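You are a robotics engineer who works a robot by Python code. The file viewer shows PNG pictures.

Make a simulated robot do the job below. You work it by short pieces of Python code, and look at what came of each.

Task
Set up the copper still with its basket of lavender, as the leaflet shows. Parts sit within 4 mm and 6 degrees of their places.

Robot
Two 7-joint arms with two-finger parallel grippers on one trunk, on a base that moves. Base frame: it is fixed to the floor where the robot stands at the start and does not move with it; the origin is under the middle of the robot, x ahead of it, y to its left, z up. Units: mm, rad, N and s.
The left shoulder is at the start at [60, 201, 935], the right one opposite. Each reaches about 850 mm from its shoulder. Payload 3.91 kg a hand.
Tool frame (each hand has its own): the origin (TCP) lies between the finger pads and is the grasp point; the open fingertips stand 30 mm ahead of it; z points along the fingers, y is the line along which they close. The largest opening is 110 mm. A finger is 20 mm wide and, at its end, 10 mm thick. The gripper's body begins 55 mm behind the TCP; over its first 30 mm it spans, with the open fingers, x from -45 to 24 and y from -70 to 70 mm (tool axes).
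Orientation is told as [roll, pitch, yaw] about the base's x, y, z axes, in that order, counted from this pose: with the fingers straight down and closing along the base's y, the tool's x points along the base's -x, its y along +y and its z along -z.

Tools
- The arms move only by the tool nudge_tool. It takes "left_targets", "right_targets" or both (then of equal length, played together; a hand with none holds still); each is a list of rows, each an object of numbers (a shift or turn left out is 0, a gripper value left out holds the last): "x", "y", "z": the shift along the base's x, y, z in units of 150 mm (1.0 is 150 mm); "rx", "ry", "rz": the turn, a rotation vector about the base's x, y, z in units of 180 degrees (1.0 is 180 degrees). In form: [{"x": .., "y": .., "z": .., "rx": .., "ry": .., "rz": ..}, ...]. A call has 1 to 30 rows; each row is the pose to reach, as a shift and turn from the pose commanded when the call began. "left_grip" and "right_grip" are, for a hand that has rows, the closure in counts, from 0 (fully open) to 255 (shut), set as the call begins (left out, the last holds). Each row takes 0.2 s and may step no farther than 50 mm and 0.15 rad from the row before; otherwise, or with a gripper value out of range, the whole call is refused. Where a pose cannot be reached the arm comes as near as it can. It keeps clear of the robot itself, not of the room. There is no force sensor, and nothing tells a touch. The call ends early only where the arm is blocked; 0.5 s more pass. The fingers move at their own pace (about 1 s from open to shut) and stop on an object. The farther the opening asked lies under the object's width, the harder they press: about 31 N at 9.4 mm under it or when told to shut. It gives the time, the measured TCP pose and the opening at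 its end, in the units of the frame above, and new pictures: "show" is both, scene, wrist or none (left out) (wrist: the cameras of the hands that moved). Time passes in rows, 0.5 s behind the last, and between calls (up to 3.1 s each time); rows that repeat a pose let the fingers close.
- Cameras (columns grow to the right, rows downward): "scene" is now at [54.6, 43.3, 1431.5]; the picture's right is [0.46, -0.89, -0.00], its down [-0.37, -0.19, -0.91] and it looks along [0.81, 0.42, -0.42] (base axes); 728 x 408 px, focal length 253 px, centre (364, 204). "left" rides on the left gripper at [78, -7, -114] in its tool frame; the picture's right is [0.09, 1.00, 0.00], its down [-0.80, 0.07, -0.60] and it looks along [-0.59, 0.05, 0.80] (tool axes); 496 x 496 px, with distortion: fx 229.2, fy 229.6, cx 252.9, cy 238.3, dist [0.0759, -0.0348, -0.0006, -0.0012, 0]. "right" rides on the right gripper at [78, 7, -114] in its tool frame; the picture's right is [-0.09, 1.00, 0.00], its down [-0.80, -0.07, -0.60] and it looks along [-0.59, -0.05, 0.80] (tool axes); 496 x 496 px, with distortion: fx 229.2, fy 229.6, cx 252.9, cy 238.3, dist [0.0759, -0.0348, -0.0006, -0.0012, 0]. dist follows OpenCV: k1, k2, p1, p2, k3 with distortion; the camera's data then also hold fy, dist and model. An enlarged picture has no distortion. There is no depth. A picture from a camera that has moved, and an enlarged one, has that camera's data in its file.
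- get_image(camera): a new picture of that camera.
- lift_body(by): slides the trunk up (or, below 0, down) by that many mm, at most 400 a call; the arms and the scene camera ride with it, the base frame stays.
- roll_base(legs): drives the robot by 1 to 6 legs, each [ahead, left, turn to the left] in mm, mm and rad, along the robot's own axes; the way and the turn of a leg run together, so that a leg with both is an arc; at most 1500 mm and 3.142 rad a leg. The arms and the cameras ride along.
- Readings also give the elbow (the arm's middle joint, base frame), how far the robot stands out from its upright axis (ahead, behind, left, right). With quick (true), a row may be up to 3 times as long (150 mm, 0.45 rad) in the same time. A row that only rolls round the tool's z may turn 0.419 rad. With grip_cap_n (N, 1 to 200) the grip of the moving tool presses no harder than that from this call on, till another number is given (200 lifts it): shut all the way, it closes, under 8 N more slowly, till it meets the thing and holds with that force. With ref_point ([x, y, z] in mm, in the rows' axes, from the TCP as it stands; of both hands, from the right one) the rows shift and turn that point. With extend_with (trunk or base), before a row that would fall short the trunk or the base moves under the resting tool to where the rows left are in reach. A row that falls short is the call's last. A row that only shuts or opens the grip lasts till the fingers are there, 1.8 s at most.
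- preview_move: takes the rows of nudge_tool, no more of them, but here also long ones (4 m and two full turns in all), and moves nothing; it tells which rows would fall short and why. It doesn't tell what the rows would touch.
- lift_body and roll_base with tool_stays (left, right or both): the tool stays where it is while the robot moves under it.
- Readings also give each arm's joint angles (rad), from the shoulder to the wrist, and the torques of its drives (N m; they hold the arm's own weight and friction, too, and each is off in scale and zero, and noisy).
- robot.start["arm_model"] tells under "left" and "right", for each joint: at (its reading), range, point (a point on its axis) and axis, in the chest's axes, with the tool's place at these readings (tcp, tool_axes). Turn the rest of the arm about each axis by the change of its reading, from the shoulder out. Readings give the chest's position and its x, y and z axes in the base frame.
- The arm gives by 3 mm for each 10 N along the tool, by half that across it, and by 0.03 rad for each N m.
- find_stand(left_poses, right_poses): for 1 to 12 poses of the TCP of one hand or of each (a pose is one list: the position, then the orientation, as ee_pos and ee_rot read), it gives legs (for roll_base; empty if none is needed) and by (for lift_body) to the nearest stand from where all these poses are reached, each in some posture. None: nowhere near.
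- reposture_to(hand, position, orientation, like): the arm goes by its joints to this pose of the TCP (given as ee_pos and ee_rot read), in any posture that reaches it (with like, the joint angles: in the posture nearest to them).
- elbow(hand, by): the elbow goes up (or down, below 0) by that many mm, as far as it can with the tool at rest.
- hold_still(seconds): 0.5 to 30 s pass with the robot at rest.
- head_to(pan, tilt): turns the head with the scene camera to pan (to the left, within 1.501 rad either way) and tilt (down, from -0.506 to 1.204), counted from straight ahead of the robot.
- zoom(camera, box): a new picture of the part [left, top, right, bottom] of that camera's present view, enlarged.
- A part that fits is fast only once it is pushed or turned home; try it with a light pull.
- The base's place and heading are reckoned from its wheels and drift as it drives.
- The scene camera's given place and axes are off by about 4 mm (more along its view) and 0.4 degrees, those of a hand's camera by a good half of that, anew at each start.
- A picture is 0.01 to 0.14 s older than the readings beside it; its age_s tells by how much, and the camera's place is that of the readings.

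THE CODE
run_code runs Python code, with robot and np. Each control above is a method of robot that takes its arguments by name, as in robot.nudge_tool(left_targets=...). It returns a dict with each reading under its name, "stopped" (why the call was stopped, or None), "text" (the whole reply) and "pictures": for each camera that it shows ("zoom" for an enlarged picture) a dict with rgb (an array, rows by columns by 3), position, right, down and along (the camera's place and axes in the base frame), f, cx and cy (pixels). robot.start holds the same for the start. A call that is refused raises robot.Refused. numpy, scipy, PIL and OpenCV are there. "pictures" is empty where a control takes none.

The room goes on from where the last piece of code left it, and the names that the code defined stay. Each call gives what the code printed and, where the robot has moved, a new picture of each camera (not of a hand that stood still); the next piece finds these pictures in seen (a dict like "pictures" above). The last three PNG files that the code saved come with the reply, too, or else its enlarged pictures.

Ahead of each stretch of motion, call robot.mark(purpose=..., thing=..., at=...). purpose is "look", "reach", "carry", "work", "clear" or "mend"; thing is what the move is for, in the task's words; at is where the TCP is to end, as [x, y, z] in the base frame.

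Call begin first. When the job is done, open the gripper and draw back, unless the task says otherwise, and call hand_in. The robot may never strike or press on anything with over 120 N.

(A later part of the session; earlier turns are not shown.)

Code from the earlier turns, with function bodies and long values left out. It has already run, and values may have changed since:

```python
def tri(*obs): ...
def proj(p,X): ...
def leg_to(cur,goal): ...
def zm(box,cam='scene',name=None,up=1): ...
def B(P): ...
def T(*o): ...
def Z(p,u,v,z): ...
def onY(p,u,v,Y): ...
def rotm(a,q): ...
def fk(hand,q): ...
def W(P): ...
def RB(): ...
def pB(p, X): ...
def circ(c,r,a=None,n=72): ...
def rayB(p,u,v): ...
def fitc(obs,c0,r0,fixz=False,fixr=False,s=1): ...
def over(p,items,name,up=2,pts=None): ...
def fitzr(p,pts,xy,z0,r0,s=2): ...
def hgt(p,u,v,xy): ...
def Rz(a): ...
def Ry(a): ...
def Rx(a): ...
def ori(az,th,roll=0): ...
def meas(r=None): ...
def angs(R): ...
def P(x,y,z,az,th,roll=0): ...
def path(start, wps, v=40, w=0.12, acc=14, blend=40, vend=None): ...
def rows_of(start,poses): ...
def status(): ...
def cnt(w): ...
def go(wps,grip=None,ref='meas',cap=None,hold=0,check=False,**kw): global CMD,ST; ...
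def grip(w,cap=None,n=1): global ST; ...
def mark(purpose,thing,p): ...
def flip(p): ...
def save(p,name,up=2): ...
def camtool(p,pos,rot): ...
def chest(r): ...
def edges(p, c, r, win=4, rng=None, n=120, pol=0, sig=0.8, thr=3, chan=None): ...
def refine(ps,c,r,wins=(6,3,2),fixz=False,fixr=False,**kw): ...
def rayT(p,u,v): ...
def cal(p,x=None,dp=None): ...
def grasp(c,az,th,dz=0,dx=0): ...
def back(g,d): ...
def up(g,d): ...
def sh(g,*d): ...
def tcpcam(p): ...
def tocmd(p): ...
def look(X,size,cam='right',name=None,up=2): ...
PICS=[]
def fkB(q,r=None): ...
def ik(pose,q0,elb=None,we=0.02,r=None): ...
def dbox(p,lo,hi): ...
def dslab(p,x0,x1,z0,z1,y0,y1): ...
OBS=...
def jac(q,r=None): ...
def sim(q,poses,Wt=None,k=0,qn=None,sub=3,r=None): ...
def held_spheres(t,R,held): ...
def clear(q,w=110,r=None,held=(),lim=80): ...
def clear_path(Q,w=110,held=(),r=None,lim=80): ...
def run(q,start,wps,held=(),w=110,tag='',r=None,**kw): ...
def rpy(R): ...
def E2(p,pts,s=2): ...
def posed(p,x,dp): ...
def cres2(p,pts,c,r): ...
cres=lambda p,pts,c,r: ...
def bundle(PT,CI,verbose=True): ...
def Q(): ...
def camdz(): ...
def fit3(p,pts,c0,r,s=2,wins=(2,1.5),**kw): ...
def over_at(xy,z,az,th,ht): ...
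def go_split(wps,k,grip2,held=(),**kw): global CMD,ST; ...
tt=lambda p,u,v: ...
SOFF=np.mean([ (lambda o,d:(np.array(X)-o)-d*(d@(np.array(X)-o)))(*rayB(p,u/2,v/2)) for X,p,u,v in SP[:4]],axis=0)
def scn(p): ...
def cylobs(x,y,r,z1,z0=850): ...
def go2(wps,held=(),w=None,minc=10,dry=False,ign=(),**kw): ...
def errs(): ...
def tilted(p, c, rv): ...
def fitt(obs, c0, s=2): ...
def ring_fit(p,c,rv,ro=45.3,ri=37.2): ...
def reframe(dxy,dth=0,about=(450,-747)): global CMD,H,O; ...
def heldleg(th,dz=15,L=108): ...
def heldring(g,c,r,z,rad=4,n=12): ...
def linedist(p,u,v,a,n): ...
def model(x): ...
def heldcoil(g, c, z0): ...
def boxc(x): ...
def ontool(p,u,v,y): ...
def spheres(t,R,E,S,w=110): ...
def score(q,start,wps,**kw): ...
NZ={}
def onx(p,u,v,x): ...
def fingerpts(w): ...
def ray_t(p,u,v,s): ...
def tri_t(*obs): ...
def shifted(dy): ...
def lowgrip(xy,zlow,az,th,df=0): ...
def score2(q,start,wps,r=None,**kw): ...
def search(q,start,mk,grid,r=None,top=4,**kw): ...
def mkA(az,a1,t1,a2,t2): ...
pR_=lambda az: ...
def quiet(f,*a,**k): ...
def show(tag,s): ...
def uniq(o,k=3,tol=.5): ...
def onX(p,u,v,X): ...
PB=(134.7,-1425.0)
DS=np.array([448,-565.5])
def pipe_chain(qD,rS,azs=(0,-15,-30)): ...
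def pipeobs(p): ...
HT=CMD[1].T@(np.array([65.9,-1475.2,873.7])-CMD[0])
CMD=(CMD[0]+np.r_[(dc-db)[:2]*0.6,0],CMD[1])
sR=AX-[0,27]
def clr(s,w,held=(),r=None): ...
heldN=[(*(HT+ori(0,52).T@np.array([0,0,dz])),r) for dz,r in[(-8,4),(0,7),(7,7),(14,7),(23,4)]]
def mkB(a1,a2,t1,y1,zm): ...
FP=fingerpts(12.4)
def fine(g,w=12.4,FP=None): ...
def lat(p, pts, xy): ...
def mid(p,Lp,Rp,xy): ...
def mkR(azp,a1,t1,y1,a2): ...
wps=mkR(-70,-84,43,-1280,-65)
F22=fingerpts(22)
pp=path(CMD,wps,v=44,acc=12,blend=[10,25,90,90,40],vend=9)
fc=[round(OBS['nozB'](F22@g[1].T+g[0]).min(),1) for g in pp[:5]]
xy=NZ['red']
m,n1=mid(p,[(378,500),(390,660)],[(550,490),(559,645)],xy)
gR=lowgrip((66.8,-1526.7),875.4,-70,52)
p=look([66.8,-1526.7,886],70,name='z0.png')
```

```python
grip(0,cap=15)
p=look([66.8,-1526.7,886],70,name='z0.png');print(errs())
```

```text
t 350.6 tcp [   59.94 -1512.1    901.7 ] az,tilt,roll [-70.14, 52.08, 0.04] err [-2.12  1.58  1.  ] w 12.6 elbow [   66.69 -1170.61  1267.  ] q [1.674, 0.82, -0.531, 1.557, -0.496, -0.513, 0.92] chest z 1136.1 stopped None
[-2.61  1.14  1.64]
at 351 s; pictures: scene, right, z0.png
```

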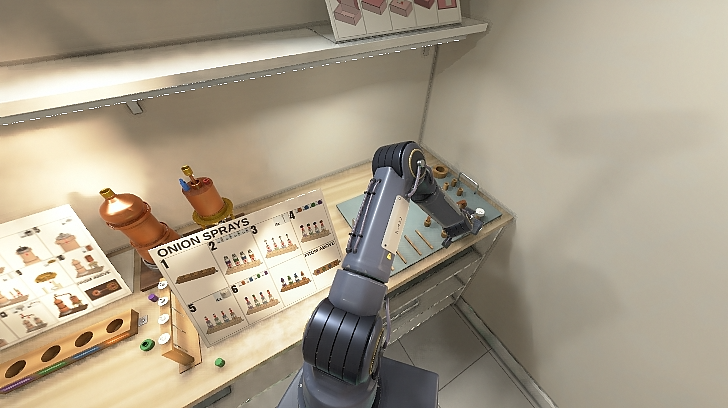

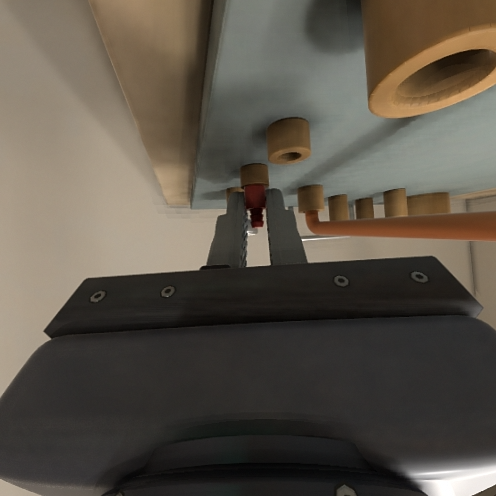

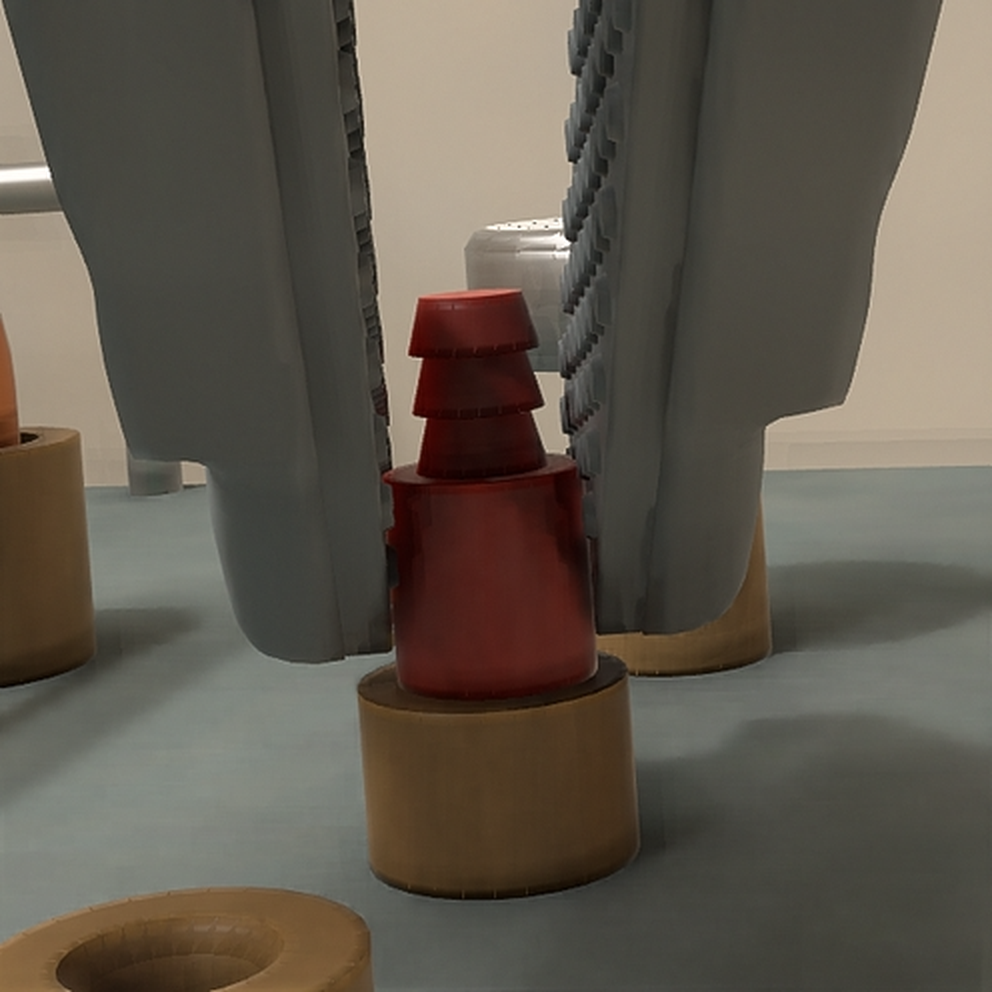

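```python
xy=(CMD[0]+CMD[1]@HT)[:2];print(CMD[0]+CMD[1]@HT)
m,n1=mid(p,[(385,480),(397,680)],[(582,472),(599,665)],xy)
print('body bottom front',hgt(p,500/2,698/2,xy-6.5*np.array([.342,-.94])),'top',hgt(p,471/2,293/2,xy))
OBS.pop('noz',None);OBS.pop('funnel',None)
gR=CMD
def mkP(azq,a1,t1,a2,y2):
    hv=over_at(sR+[-0.6,-1.2],1113.3+11.3+3.8,azq,52,HT);dn=np.array([np.cos(np.radians(azq)),np.sin(np.radians(azq))])
    return [up(gR,32),sh(back(gR,70),0,0,70),P(290,-1260,1110,a1,t1),P(395,y2,1175,a2,52),sh(hv,*(-25*dn),9),hv]
oo=search(Q(),CMD,mkP,[(62,68),(0,15),(35,45),(50,65),(-950,)],top=0,v=46,acc=12,blend=[12,40,90,60,10],vend=7)
for s in oo[:6]: show('',s);print('      ',clr(s,13,heldN))
for az in(55,62,68):
    print(az,[fine(over_at(sR,1113.3+11.3+h,az,52,HT),FP=FP) for h in(6,4,2,-11.3)])
```

```text
[   67.08 -1526.34   873.1 ]
  L [[6.36, 887.16], [6.51, 873.66]] R [[-6.87, 886.74], [-7.12, 873.66]] dia 13.43 mid [-0.25 -0.31]
body bottom front [   64.77 -1520.26   873.51] top [   66.83 -1526.42   899.26]
 (62, 0, 45, 50, -950) [ 0.74  0.46  0.12  1.26 -2.53 -0.8   1.74] lim 0.33 dq 0.15 n 29 tot 7.1 cost 7.1
       {'pipe': (17, 43, 0), 'thermo': (17, 47, 0), 'table': (3, 55, 0), 'hold': (29, 52, 0), 'onion': (38, 45, 20), 'shelf': (37, 21, 24), 'canS': (1, 51, 28), 'nozB': (29, 51, 28)}
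 (68, 0, 45, 50, -950) [ 0.75  0.5   0.13  1.18 -2.53 -0.93  1.68] lim 0.33 dq 0.15 n 29 tot 7.2 cost 7.2
       {'pipe': (17, 43, 0), 'thermo': (17, 47, 0), 'table': (3, 55, 0), 'hold': (29, 52, 0), 'onion': (39, 45, 20), 'shelf': (34, 20, 25), 'canS': (2, 51, 28), 'nozB': (30, 51, 28)}
 (62, 0, 35, 50, -950) [ 0.75  0.46  0.14  1.26 -2.54 -0.8   1.74] lim 0.32 dq 0.2 n 30 tot 7.8 cost 9.8
       {'pipe': (17, 43, 0), 'thermo': (17, 47, 0), 'table': (3, 55, 0), 'hold': (29, 52, 0), 'shelf': (37, 21, 25), 'canS': (1, 51, 29), 'nozB': (29, 51, 29)}
 (68, 0, 35, 50, -950) [ 0.77  0.5   0.15  1.18 -2.55 -0.92  1.69] lim 0.31 dq 0.2 n 30 tot 7.9 cost 9.9
       {'pipe': (17, 43, 0), 'thermo': (17, 47, 0), 'table': (3, 55, 0), 'hold': (29, 52, 0), 'shelf': (34, 20, 26), 'canS': (2, 51, 29), 'nozB': (30, 51, 29)}
 (62, 15, 45, 50, -950) [ 0.72  0.46  0.1   1.26 -2.51 -0.81  1.73] lim 0.35 dq 0.14 n 31 tot 7.3 cost 11.3
       {'pipe': (17, 43, 0), 'thermo': (17, 47, 0), 'table': (3, 55, 0), 'hold': (29, 52, 0), 'shelf': (37, 21, 26), 'canS': (1, 51, 30), 'nozB': (29, 51, 30)}
 (68, 15, 45, 50, -950) [ 0.74  0.5   0.1   1.18 -2.52 -0.93  1.67] lim 0.34 dq 0.14 n 31 tot 7.4 cost 11.4
       {'pipe': (17, 43, 0), 'thermo': (17, 47, 0), 'table': (3, 55, 0), 'hold': (29, 52, 0), 'shelf': (34, 20, 27), 'canS': (2, 51, 30), 'nozB': (30, 51, 30)}
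55 [[17.2, 5.3, 0.6], [15.5, 5.3, 2.2], [13.8, 5.3, 3.7], [5.0, 5.3, 14.1]]
62 [[18.1, 7.0, 1.6], [16.4, 7.0, 3.1], [14.8, 7.0, 4.7], [6.3, 7.0, 15.2]]
68 [[18.7, 8.2, 2.5], [17.1, 8.2, 3.8], [15.6, 8.2, 5.4], [7.3, 8.2, 15.9]]
at 351 s; pictures: none, as the robot has not moved
```

```python
wps=mkP(68,0,45,50,-950);wps[-1]=sh(wps[-1],-0.2,-1.0,0);hvR=wps[-1]
pp=path(CMD,wps,v=46,acc=11,blend=[12,40,90,60,10],vend=7)
print(len(pp),[(g[0]-CMD[0]).round(1).tolist() for g in pp[:3]]);print([fine(g,FP=FP) for g in pp[-4:]])
mark('carry','red nozzle',over_at(sR,1113.3,68,52,HT))
go2(wps,held=heldN,v=46,acc=11,blend=[12,40,90,60,10],vend=7,ign=('canS','table'),minc=6)
p=look([*sR,1120],70,name='z0.png');print(errs())
ps=look([*sR,1125],110,cam='scene',name='z1.png')
```

```text
30 [[0.0, 0.0, 5.3], [-0.0, 0.0, 21.2], [-3.2, 8.7, 45.6]]
[[46.7, 39.6, 33.4], [31.3, 23.1, 17.2], [21.7, 13.7, 8.0], [18.5, 10.5, 5.7]]
plan 30 q [ 0.75  0.5   0.12  1.18 -2.53 -0.93  1.68] lim 4 0.33 dq 0.14 {'pipe': (17, 43, 0), 'thermo': (17, 47, 0), 'hold': (28, 52, 0), 'onion': (39, 45, 21), 'shelf': (34, 20, 26), 'canS': (28, 55, 26), 'nozB': (31, 51, 29)}
t 357.1 tcp [ 444.77 -782.82 1156.3 ] az,tilt,roll [68.11, 52.37, 0.21] err [-1.49  4.46  0.3 ] w 12.6 elbow [  93.28 -993.37 1381.4 ] q [0.74, 0.489, 0.103, 1.196, -2.501, -0.929, 1.662] chest z 1135.1 stopped None
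[-1.27  3.94  1.22]
at 357 s; pictures: scene, right, z0.png, z1.png
```

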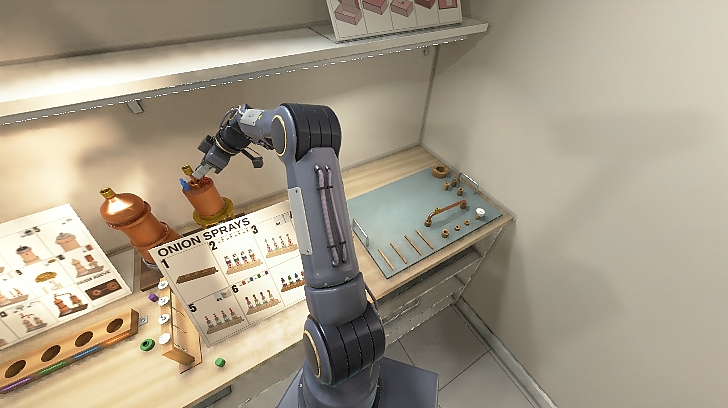

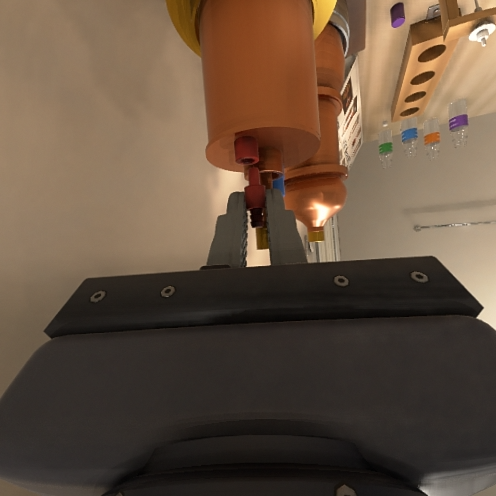

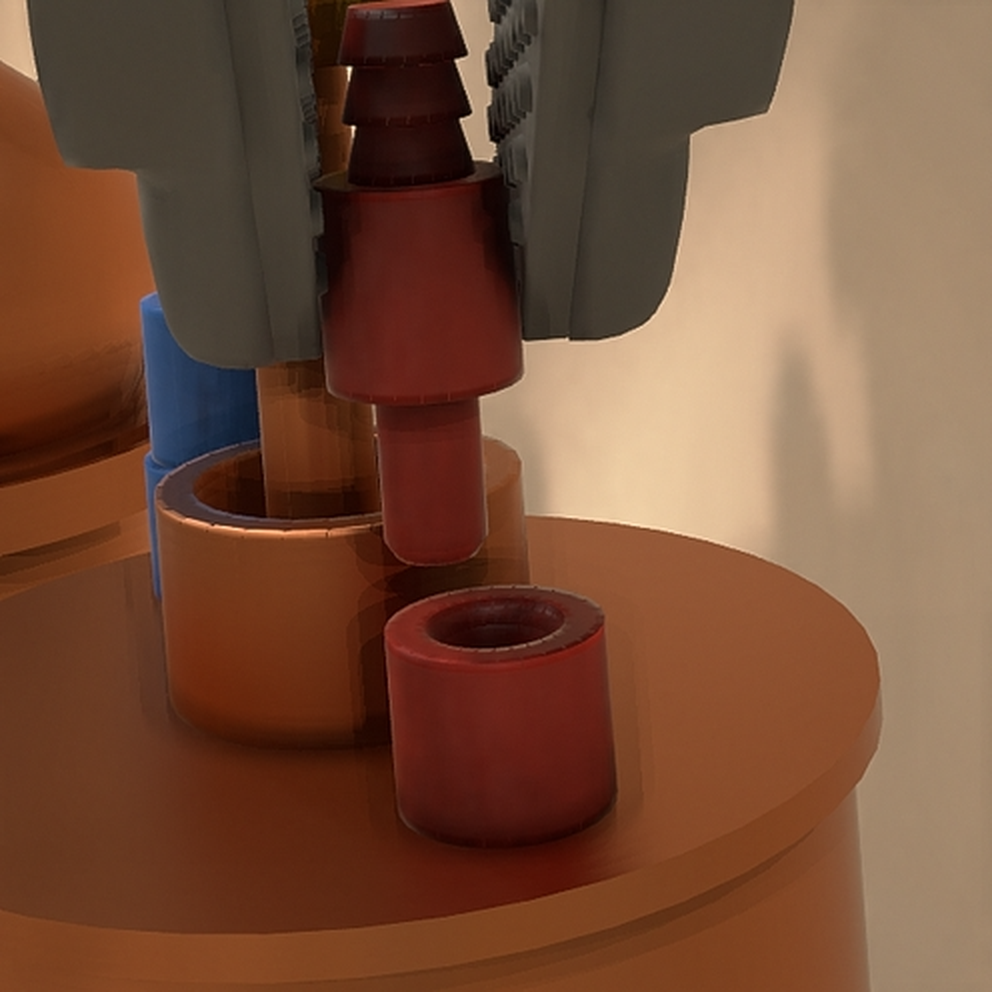

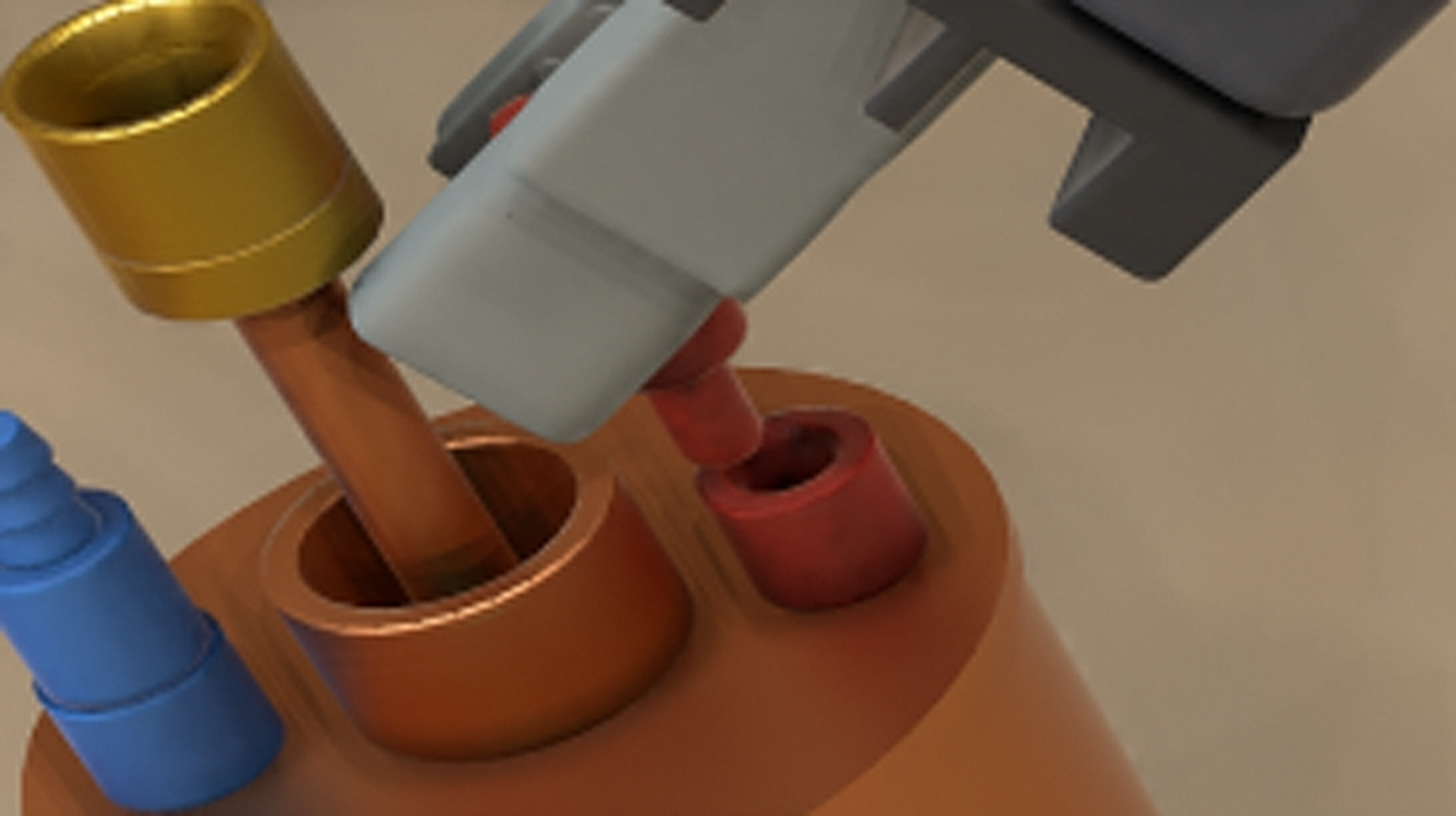

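```python
nz=CMD[0]+CMD[1]@HT;print(nz)
m1,n1=mid(p,[(376,410),(384,535)],[(480,403),(487,528)],nz[:2])
m2,_=mid(p,[(387,680),(397,805)],[(608,665),(617,790)],nz[:2])
m3,n2=mid(ps,[(655,405),(685,452)],[(738,378),(759,418)],sR)
m4,_=mid(ps,[(707,507),(748,580)],[(880,437),(921,515)],sR)
d=np.linalg.solve(np.array([n1,n2]),[m2-m1,m4-m3]);print(n1,n2,'socket-plug',d)
sc=nz[:2]+d
print(fitzr(p,[(385,632),(605,615),(497,662),(430,657),(560,652),(495,587)],sc,1113,7.3),fitzr(p,[(428,628),(564,619),(497,649),(495,598)],sc,1113,4.5))
print('tip',hgt(p,437/2,565/2,nz[:2]-2.7*np.array([.375,.927])),'body bottom',hgt(p,428/2,405/2,nz[:2]-6.5*np.array([.375,.927])))
print(fine(sh(CMD,*(sR-sc),0),FP=FP))
```

```text
[ 451.  -774.5 1128.4]
  L [[3.41, 1127.09], [3.5, 1118.52]] R [[-3.69, 1127.01], [-3.54, 1118.43]] dia 7.07 mid [-0.14 -0.02]
  L [[4.02, 1108.6], [3.97, 1099.99]] R [[-11.08, 1108.67], [-11.08, 1100.08]] dia 15.08 mid [-3.53 -3.55]
  L [[4.96, 1127.87], [4.82, 1122.27]] R [[-1.92, 1127.35], [-1.76, 1122.74]] dia 6.73 mid [1.52 1.53]
  L [[5.58, 1116.14], [5.76, 1107.44]] R [[-9.57, 1116.38], [-9.3, 1107.09]] dia 15.11 mid [-1.99 -1.77]
[-0.92  0.4 ] [-0.16  0.99] socket-plug [ 2.45 -3.05]
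(array([1112.58,    7.39]), np.float64(0.1600825117859983)) (array([1112.51,    4.62]), np.float64(0.19634172911259407))
tip [ 449.88 -776.95 1117.03] body bottom [ 448.52 -780.51 1128.76]
[15.8, 6.3, 2.8]
at 357 s; pictures: none, as the robot has not moved
```

```python
go([sh(CMD,2.5,-3.1,-2)],ref='cmd',hold=1)
p=look([*sR,1120],70,name='z0.png');print(errs());camdz()
ps=look([*sR,1125],110,cam='scene',name='z1.png')
```

```text
t 358.1 tcp [ 445.77 -787.13 1155.4 ] az,tilt,roll [68.11, 52.37, 0.21] err [-2.98  3.24  1.4 ] w 12.6 elbow [  92.36 -995.65 1377.4 ] q [0.747, 0.492, 0.103, 1.19, -2.499, -0.935, 1.656] chest z 1135.1 stopped None
[-2.71  3.42  2.33]
cam-cmd [-2.65  3.73  2.79] meas-cmd [-2.98  3.24  1.4 ] fk-cmd [-2.5   3.29  2.78] tq [-4.39, -15.91, 2.41, -4.23, 0.76, -0.06, 0.04]
at 358 s; pictures: scene, right, z0.png, z1.png
```

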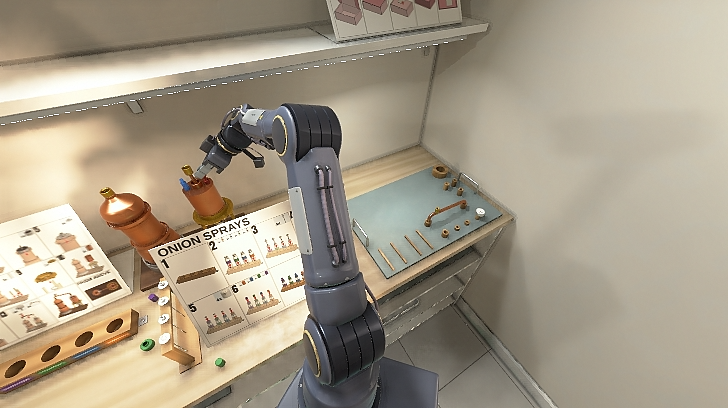

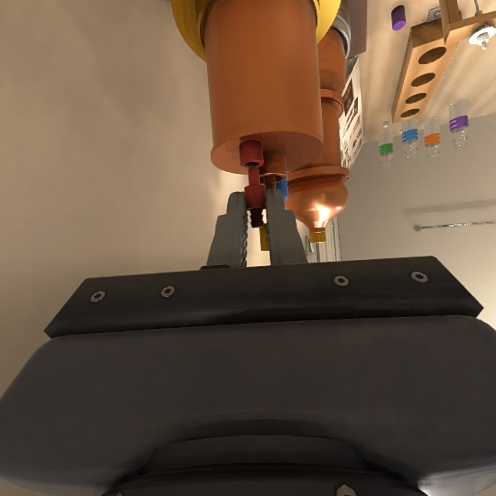

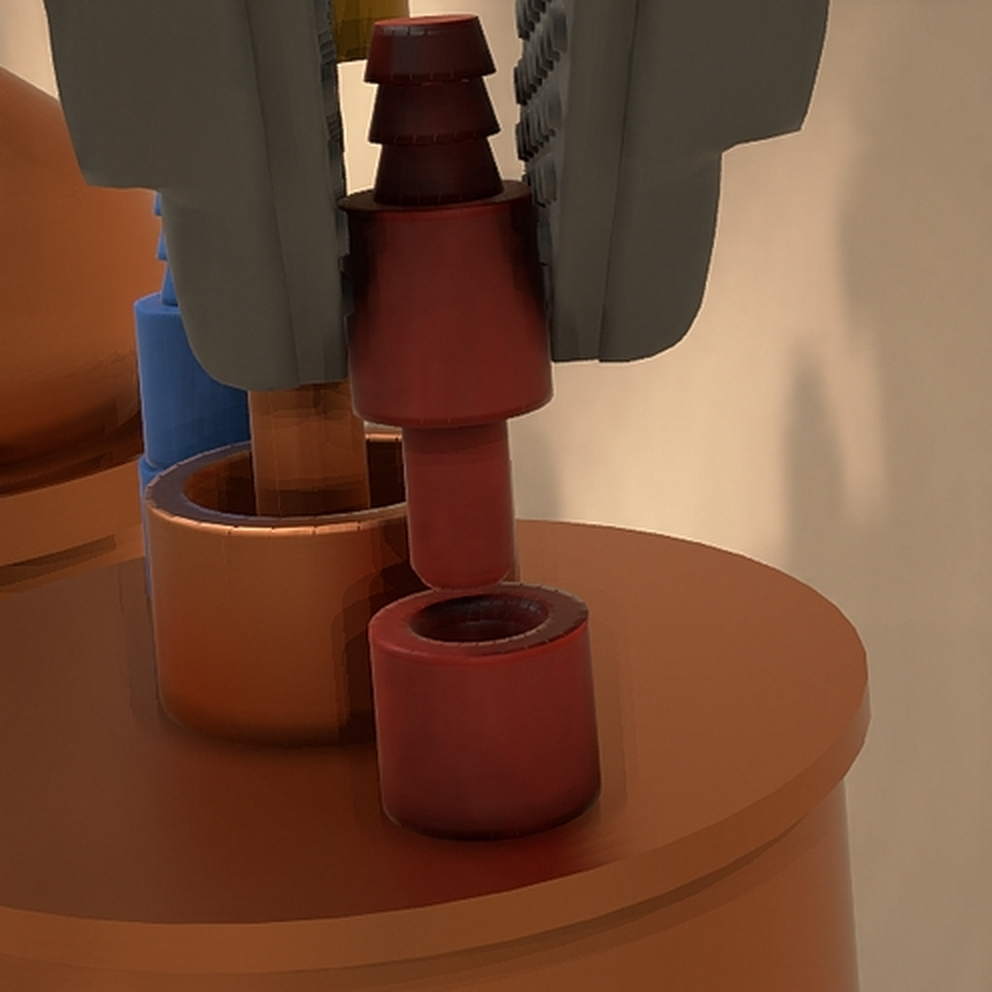

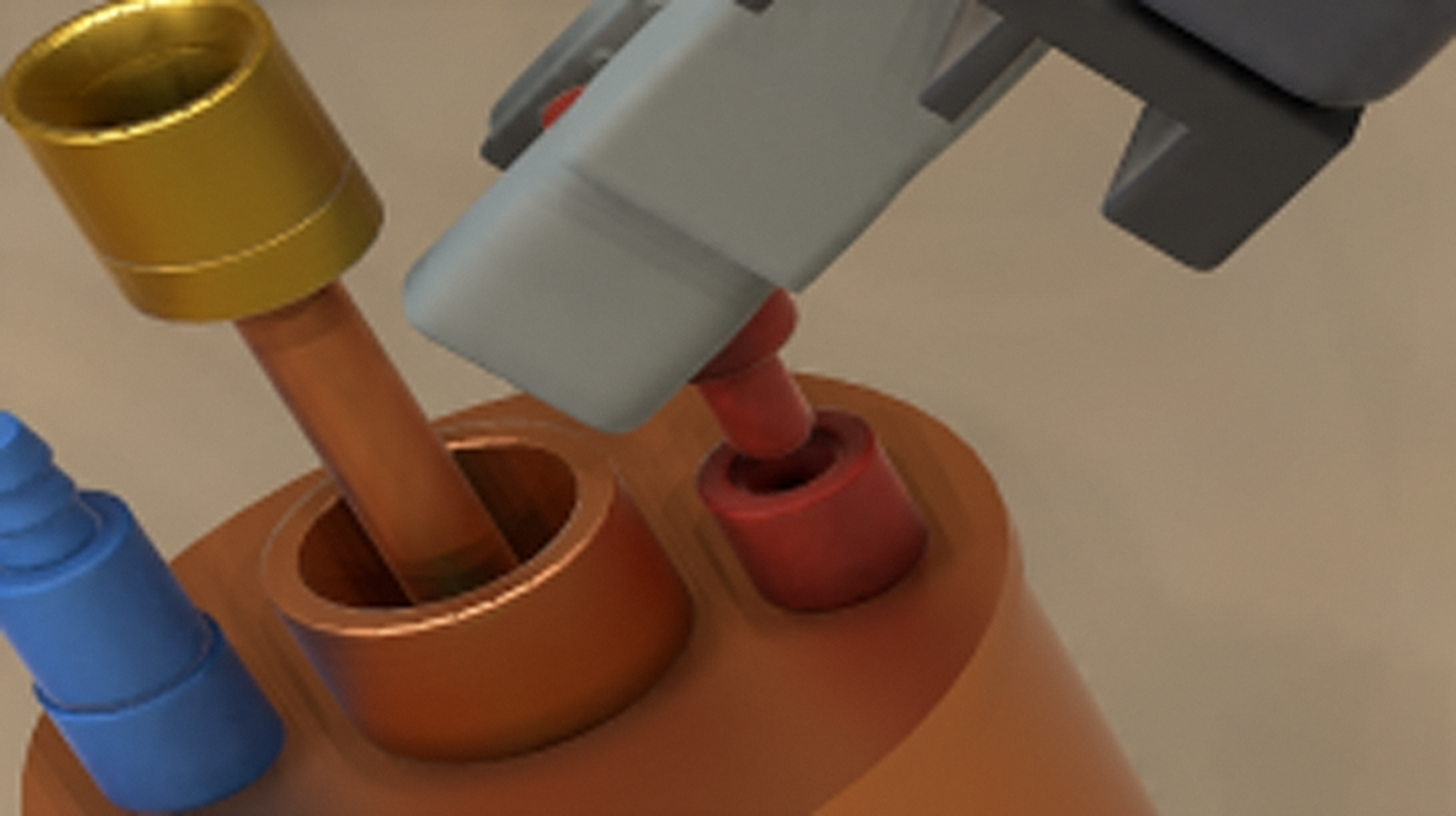

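```python
nz=CMD[0]+CMD[1]@HT;print(nz)
m1,n1=mid(p,[(403,435),(411,558)],[(508,428),(516,550)],nz[:2])
m2,_=mid(p,[(371,675),(381,798)],[(591,660),(600,782)],nz[:2])
m3,n2=mid(ps,[(705,395),(734,442)],[(788,368),(809,408)],sR)
m4,_=mid(ps,[(708,509),(749,582)],[(881,439),(922,517)],sR)
d=np.linalg.solve(np.array([n1,n2]),[m2-m1,m4-m3]);print(n1,n2,'socket-plug',d)
sc=nz[:2]+d
print(fitzr(p,[(369,627),(588,611),(480,657),(415,652),(543,647),(520,584)],sc,1113,7.3),fitzr(p,[(411,624),(549,614),(480,642),(478,594)],sc,1113,4.5))
```

```text
[ 453.5 -777.6 1126.4]
  L [[3.45, 1124.93], [3.53, 1116.64]] R [[-3.61, 1124.84], [-3.53, 1116.6]] dia 7.06 mid [-0.08 -0.  ]
  L [[6.79, 1109.07], [6.75, 1100.75]] R [[-8.01, 1108.9], [-8.01, 1100.63]] dia 14.78 mid [-0.61 -0.63]
  L [[0.88, 1127.11], [0.79, 1121.53]] R [[-6.04, 1126.64], [-5.89, 1122.01]] dia 6.8 mid [-2.58 -2.55]
  L [[5.39, 1116.07], [5.58, 1107.37]] R [[-9.75, 1116.31], [-9.49, 1107.03]] dia 15.1 mid [-2.18 -1.96]
[-0.92  0.4 ] [-0.16  0.99] socket-plug [0.91 0.65]
(array([1111.86,    7.39]), np.float64(0.1979500718987428)) (array([1111.92,    4.69]), np.float64(0.22141471293210188))
at 358 s; pictures: none, as the robot has not moved
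```

```python
go([sh(CMD,0.8,0.5,-2.5),sh(CMD,0.8,0.5,-14.3)],ref='cmd',v=4,acc=4,blend=1,hold=1)
p=look([*sR,1118],70,name='z0.png');print(errs());camdz()
ps=look([*sR,1125],110,cam='scene',name='z1.png')
```

```text
t 359.4 tcp [ 447.39 -787.3  1141.4 ] az,tilt,roll [68.11, 52.54, 0.21] err [-2.16  2.57  1.7 ] w 12.6 elbow [  97.84 -996.41 1373.6 ] q [0.757, 0.51, 0.105, 1.208, -2.48, -0.913, 1.621] chest z 1135.2 stopped None
[-2.86  2.91  2.36]
cam-cmd [-3.41  3.38  3.04] meas-cmd [-2.16  2.57  1.7 ] fk-cmd [-3.03  2.77  2.34] tq [-4.11, -14.54, 2.2, -3.44, 0.52, -0.03, -0.01]
at 359 s; pictures: scene, right, z0.png, z1.png
```

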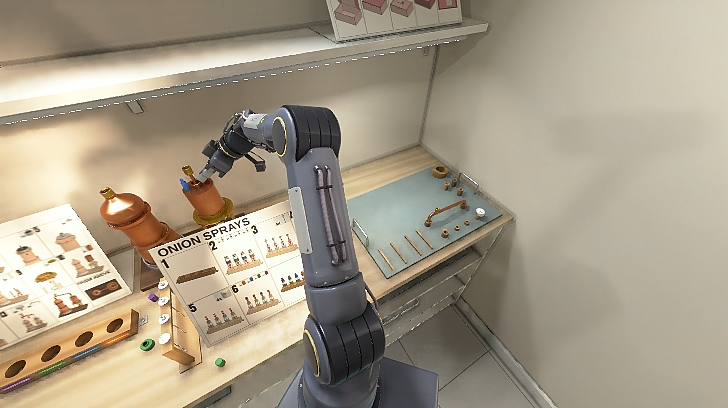

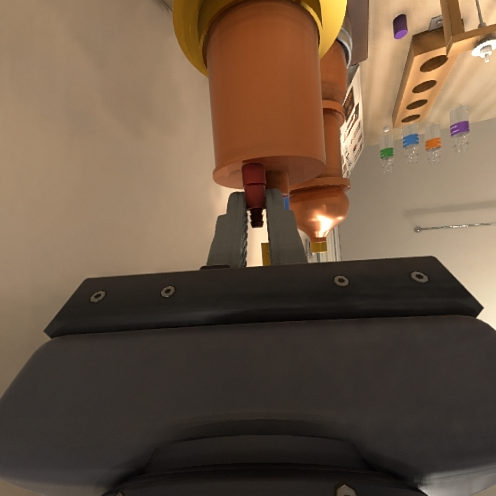

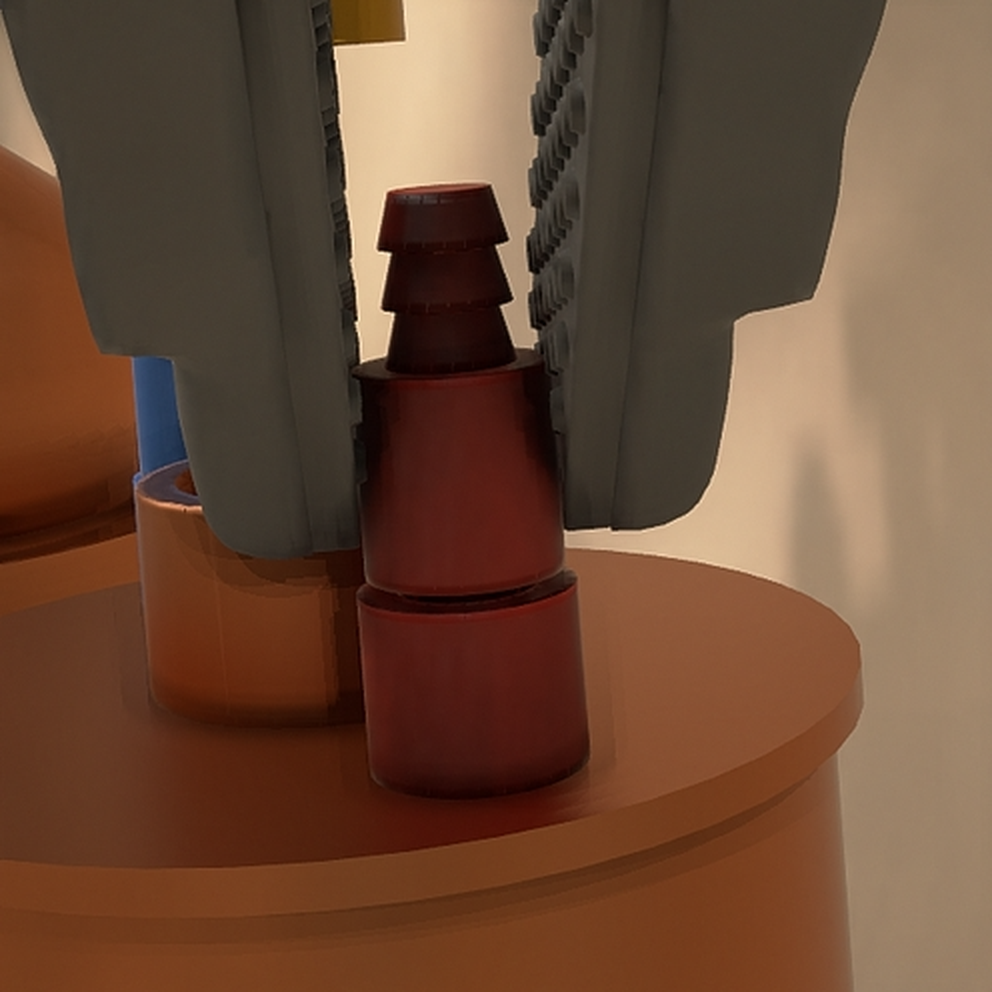

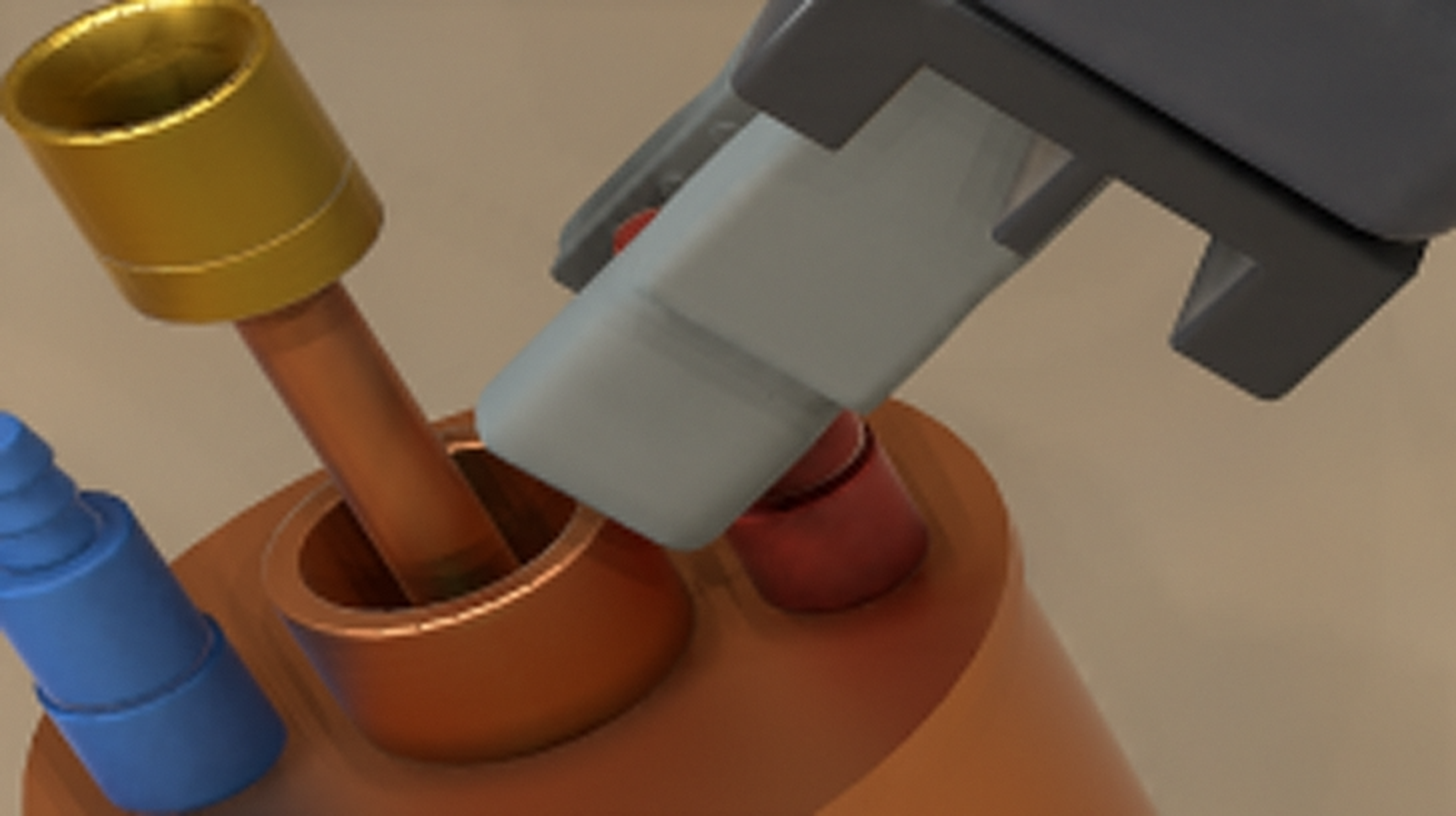

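```python
mark('work','red nozzle',up(CMD,-2.2))
go([sh(CMD,0.2,0.2,-2.2)],ref='cmd',v=4,acc=4,hold=1)
p=look([*sR,1118],70,name='z0.png');print(errs());camdz()
mark('clear','red nozzle',back(CMD,44))
go([up(CMD,2)],ref='cmd',grip=27,hold=1)
p=look([*sR,1118],70,name='z1.png');print(errs())
```

```text
t 360.1 tcp [ 448.25 -787.21 1141.  ] az,tilt,roll [68.25, 52.43, 0.31] err [-1.5   2.46  3.5 ] w 12.6 elbow [  99.02 -994.57 1374.9 ] q [0.757, 0.515, 0.105, 1.204, -2.48, -0.916, 1.618] chest z 1135.2 stopped None
[-2.42  2.73  3.46]
cam-cmd [-2.75  2.45  3.63] meas-cmd [-1.5   2.46  3.5 ] fk-cmd [-3.02  3.28  3.25] tq [-3.37, -13.86, 1.59, -3.87, 0.29, 0.2, -0.01]
t 360.8 tcp [ 448.26 -787.07 1138.8 ] az,tilt,roll [68.2, 51.91, 0.46] err [-1.49  2.6  -0.7 ] w 27.2 elbow [ 102.11 -991.58 1372.4 ] q [0.75, 0.515, 0.096, 1.196, -2.491, -0.923, 1.632] chest z 1135.1 stopped None
[-1.79  2.02  0.68]
at 361 s; pictures: scene, right, z0.png, z1.png
```

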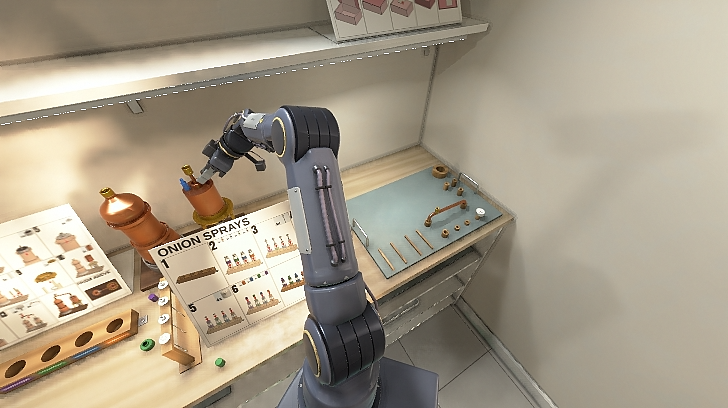

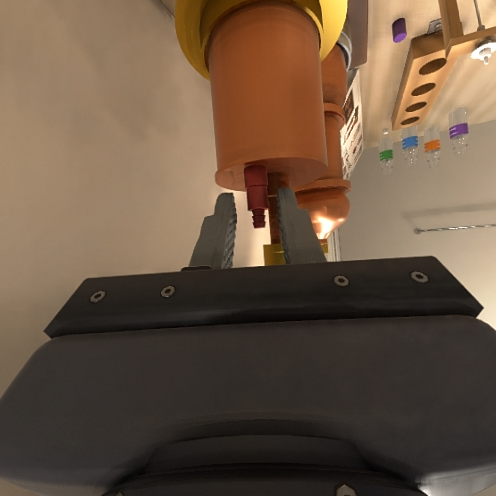

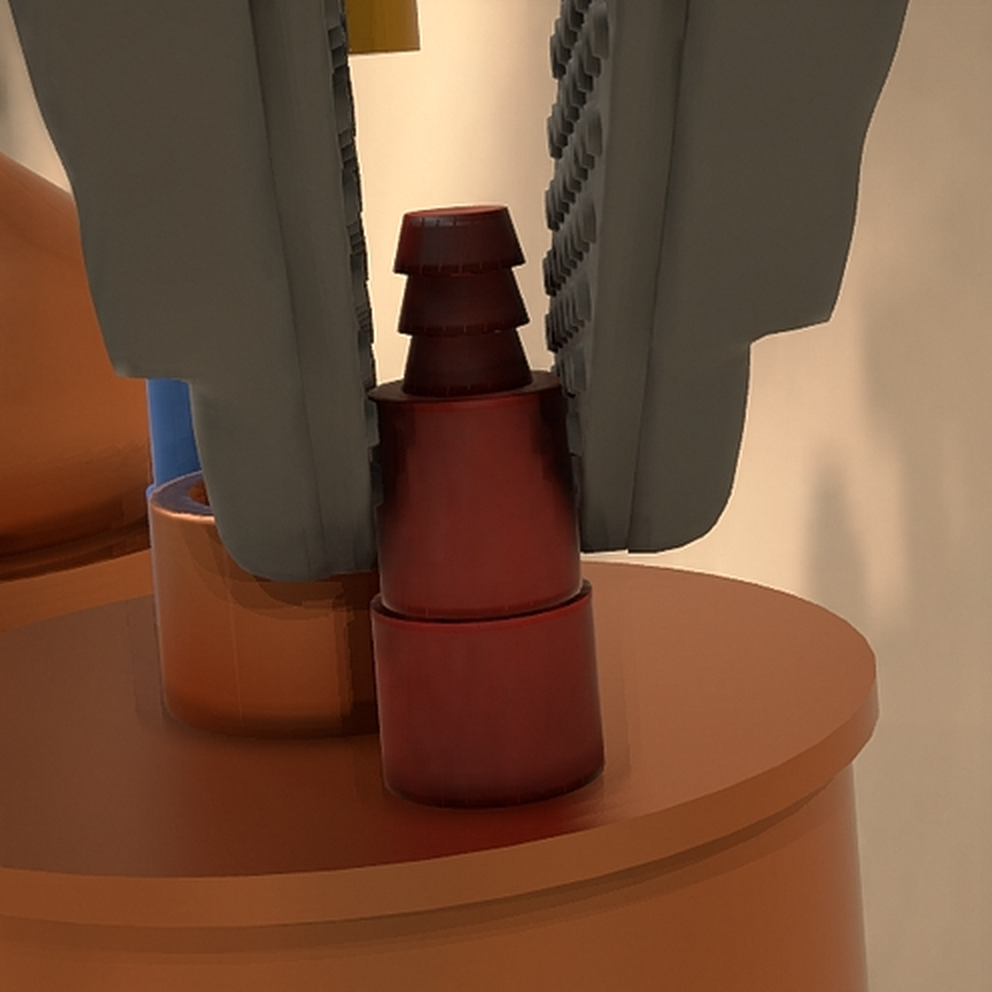

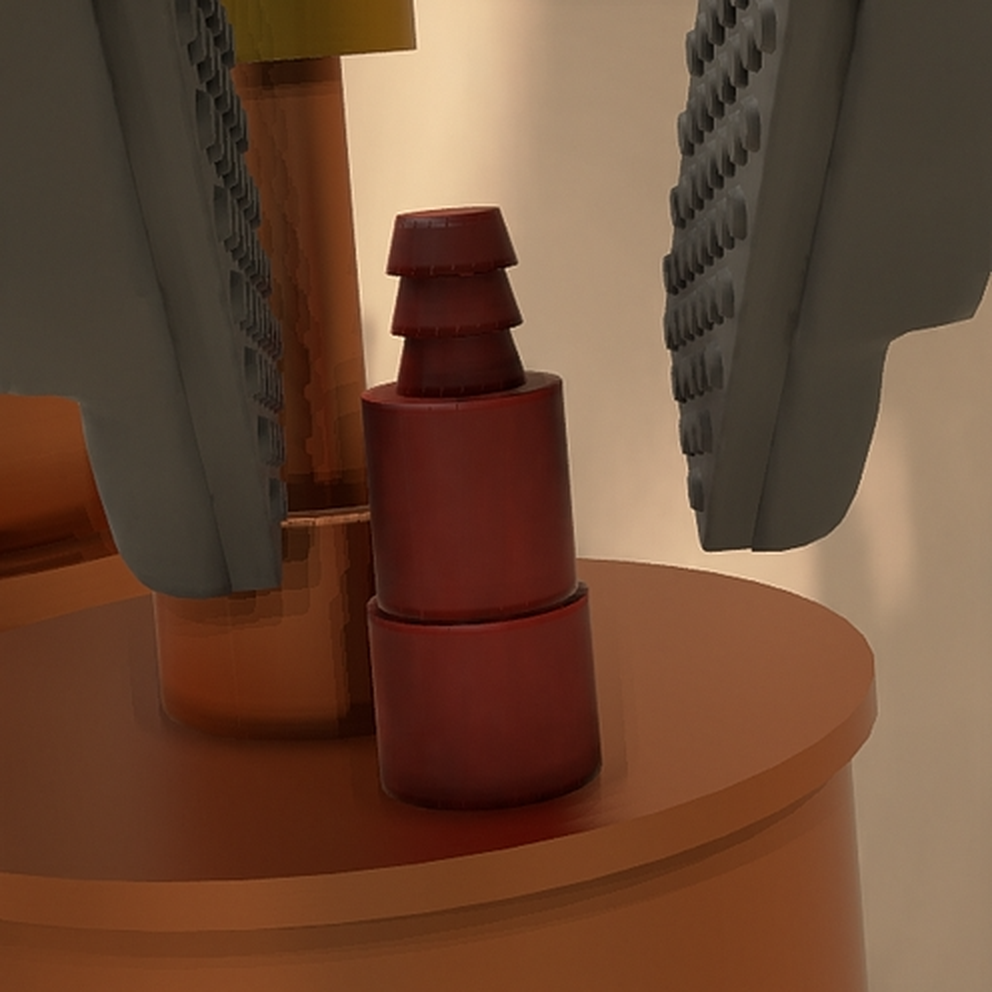

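```python
OBS['nozR']=cylobs(*sR,7.3,1140,1100)
pa=look([134.7,-1485,895],260,cam='scene',name='z0.png')
pb=look([448,-565.5,1165],70,cam='scene',name='z1.png')
pa2=scn(pa)
over(pa2,[circ([134.7,-1425,936],7.8,n=24),circ([134.7,-1395,883],11,n=24),circ([134.7,-1576.2,883],11,n=24),circ([64.6,-1580.5,902],17,n=36)],'z0.png')
over(scn(pb),[circ([448,-565.5,1171],9.6,n=36)],'z1.png')
print(SOFF,PB if 'PB' in globals() else None,DS if 'DS' in globals() else None)
```

```text
[-1.02  2.99 -3.45] (134.7, -1425.0) [ 448.  -565.5]
at 361 s; pictures: z0.png, z1.png
```

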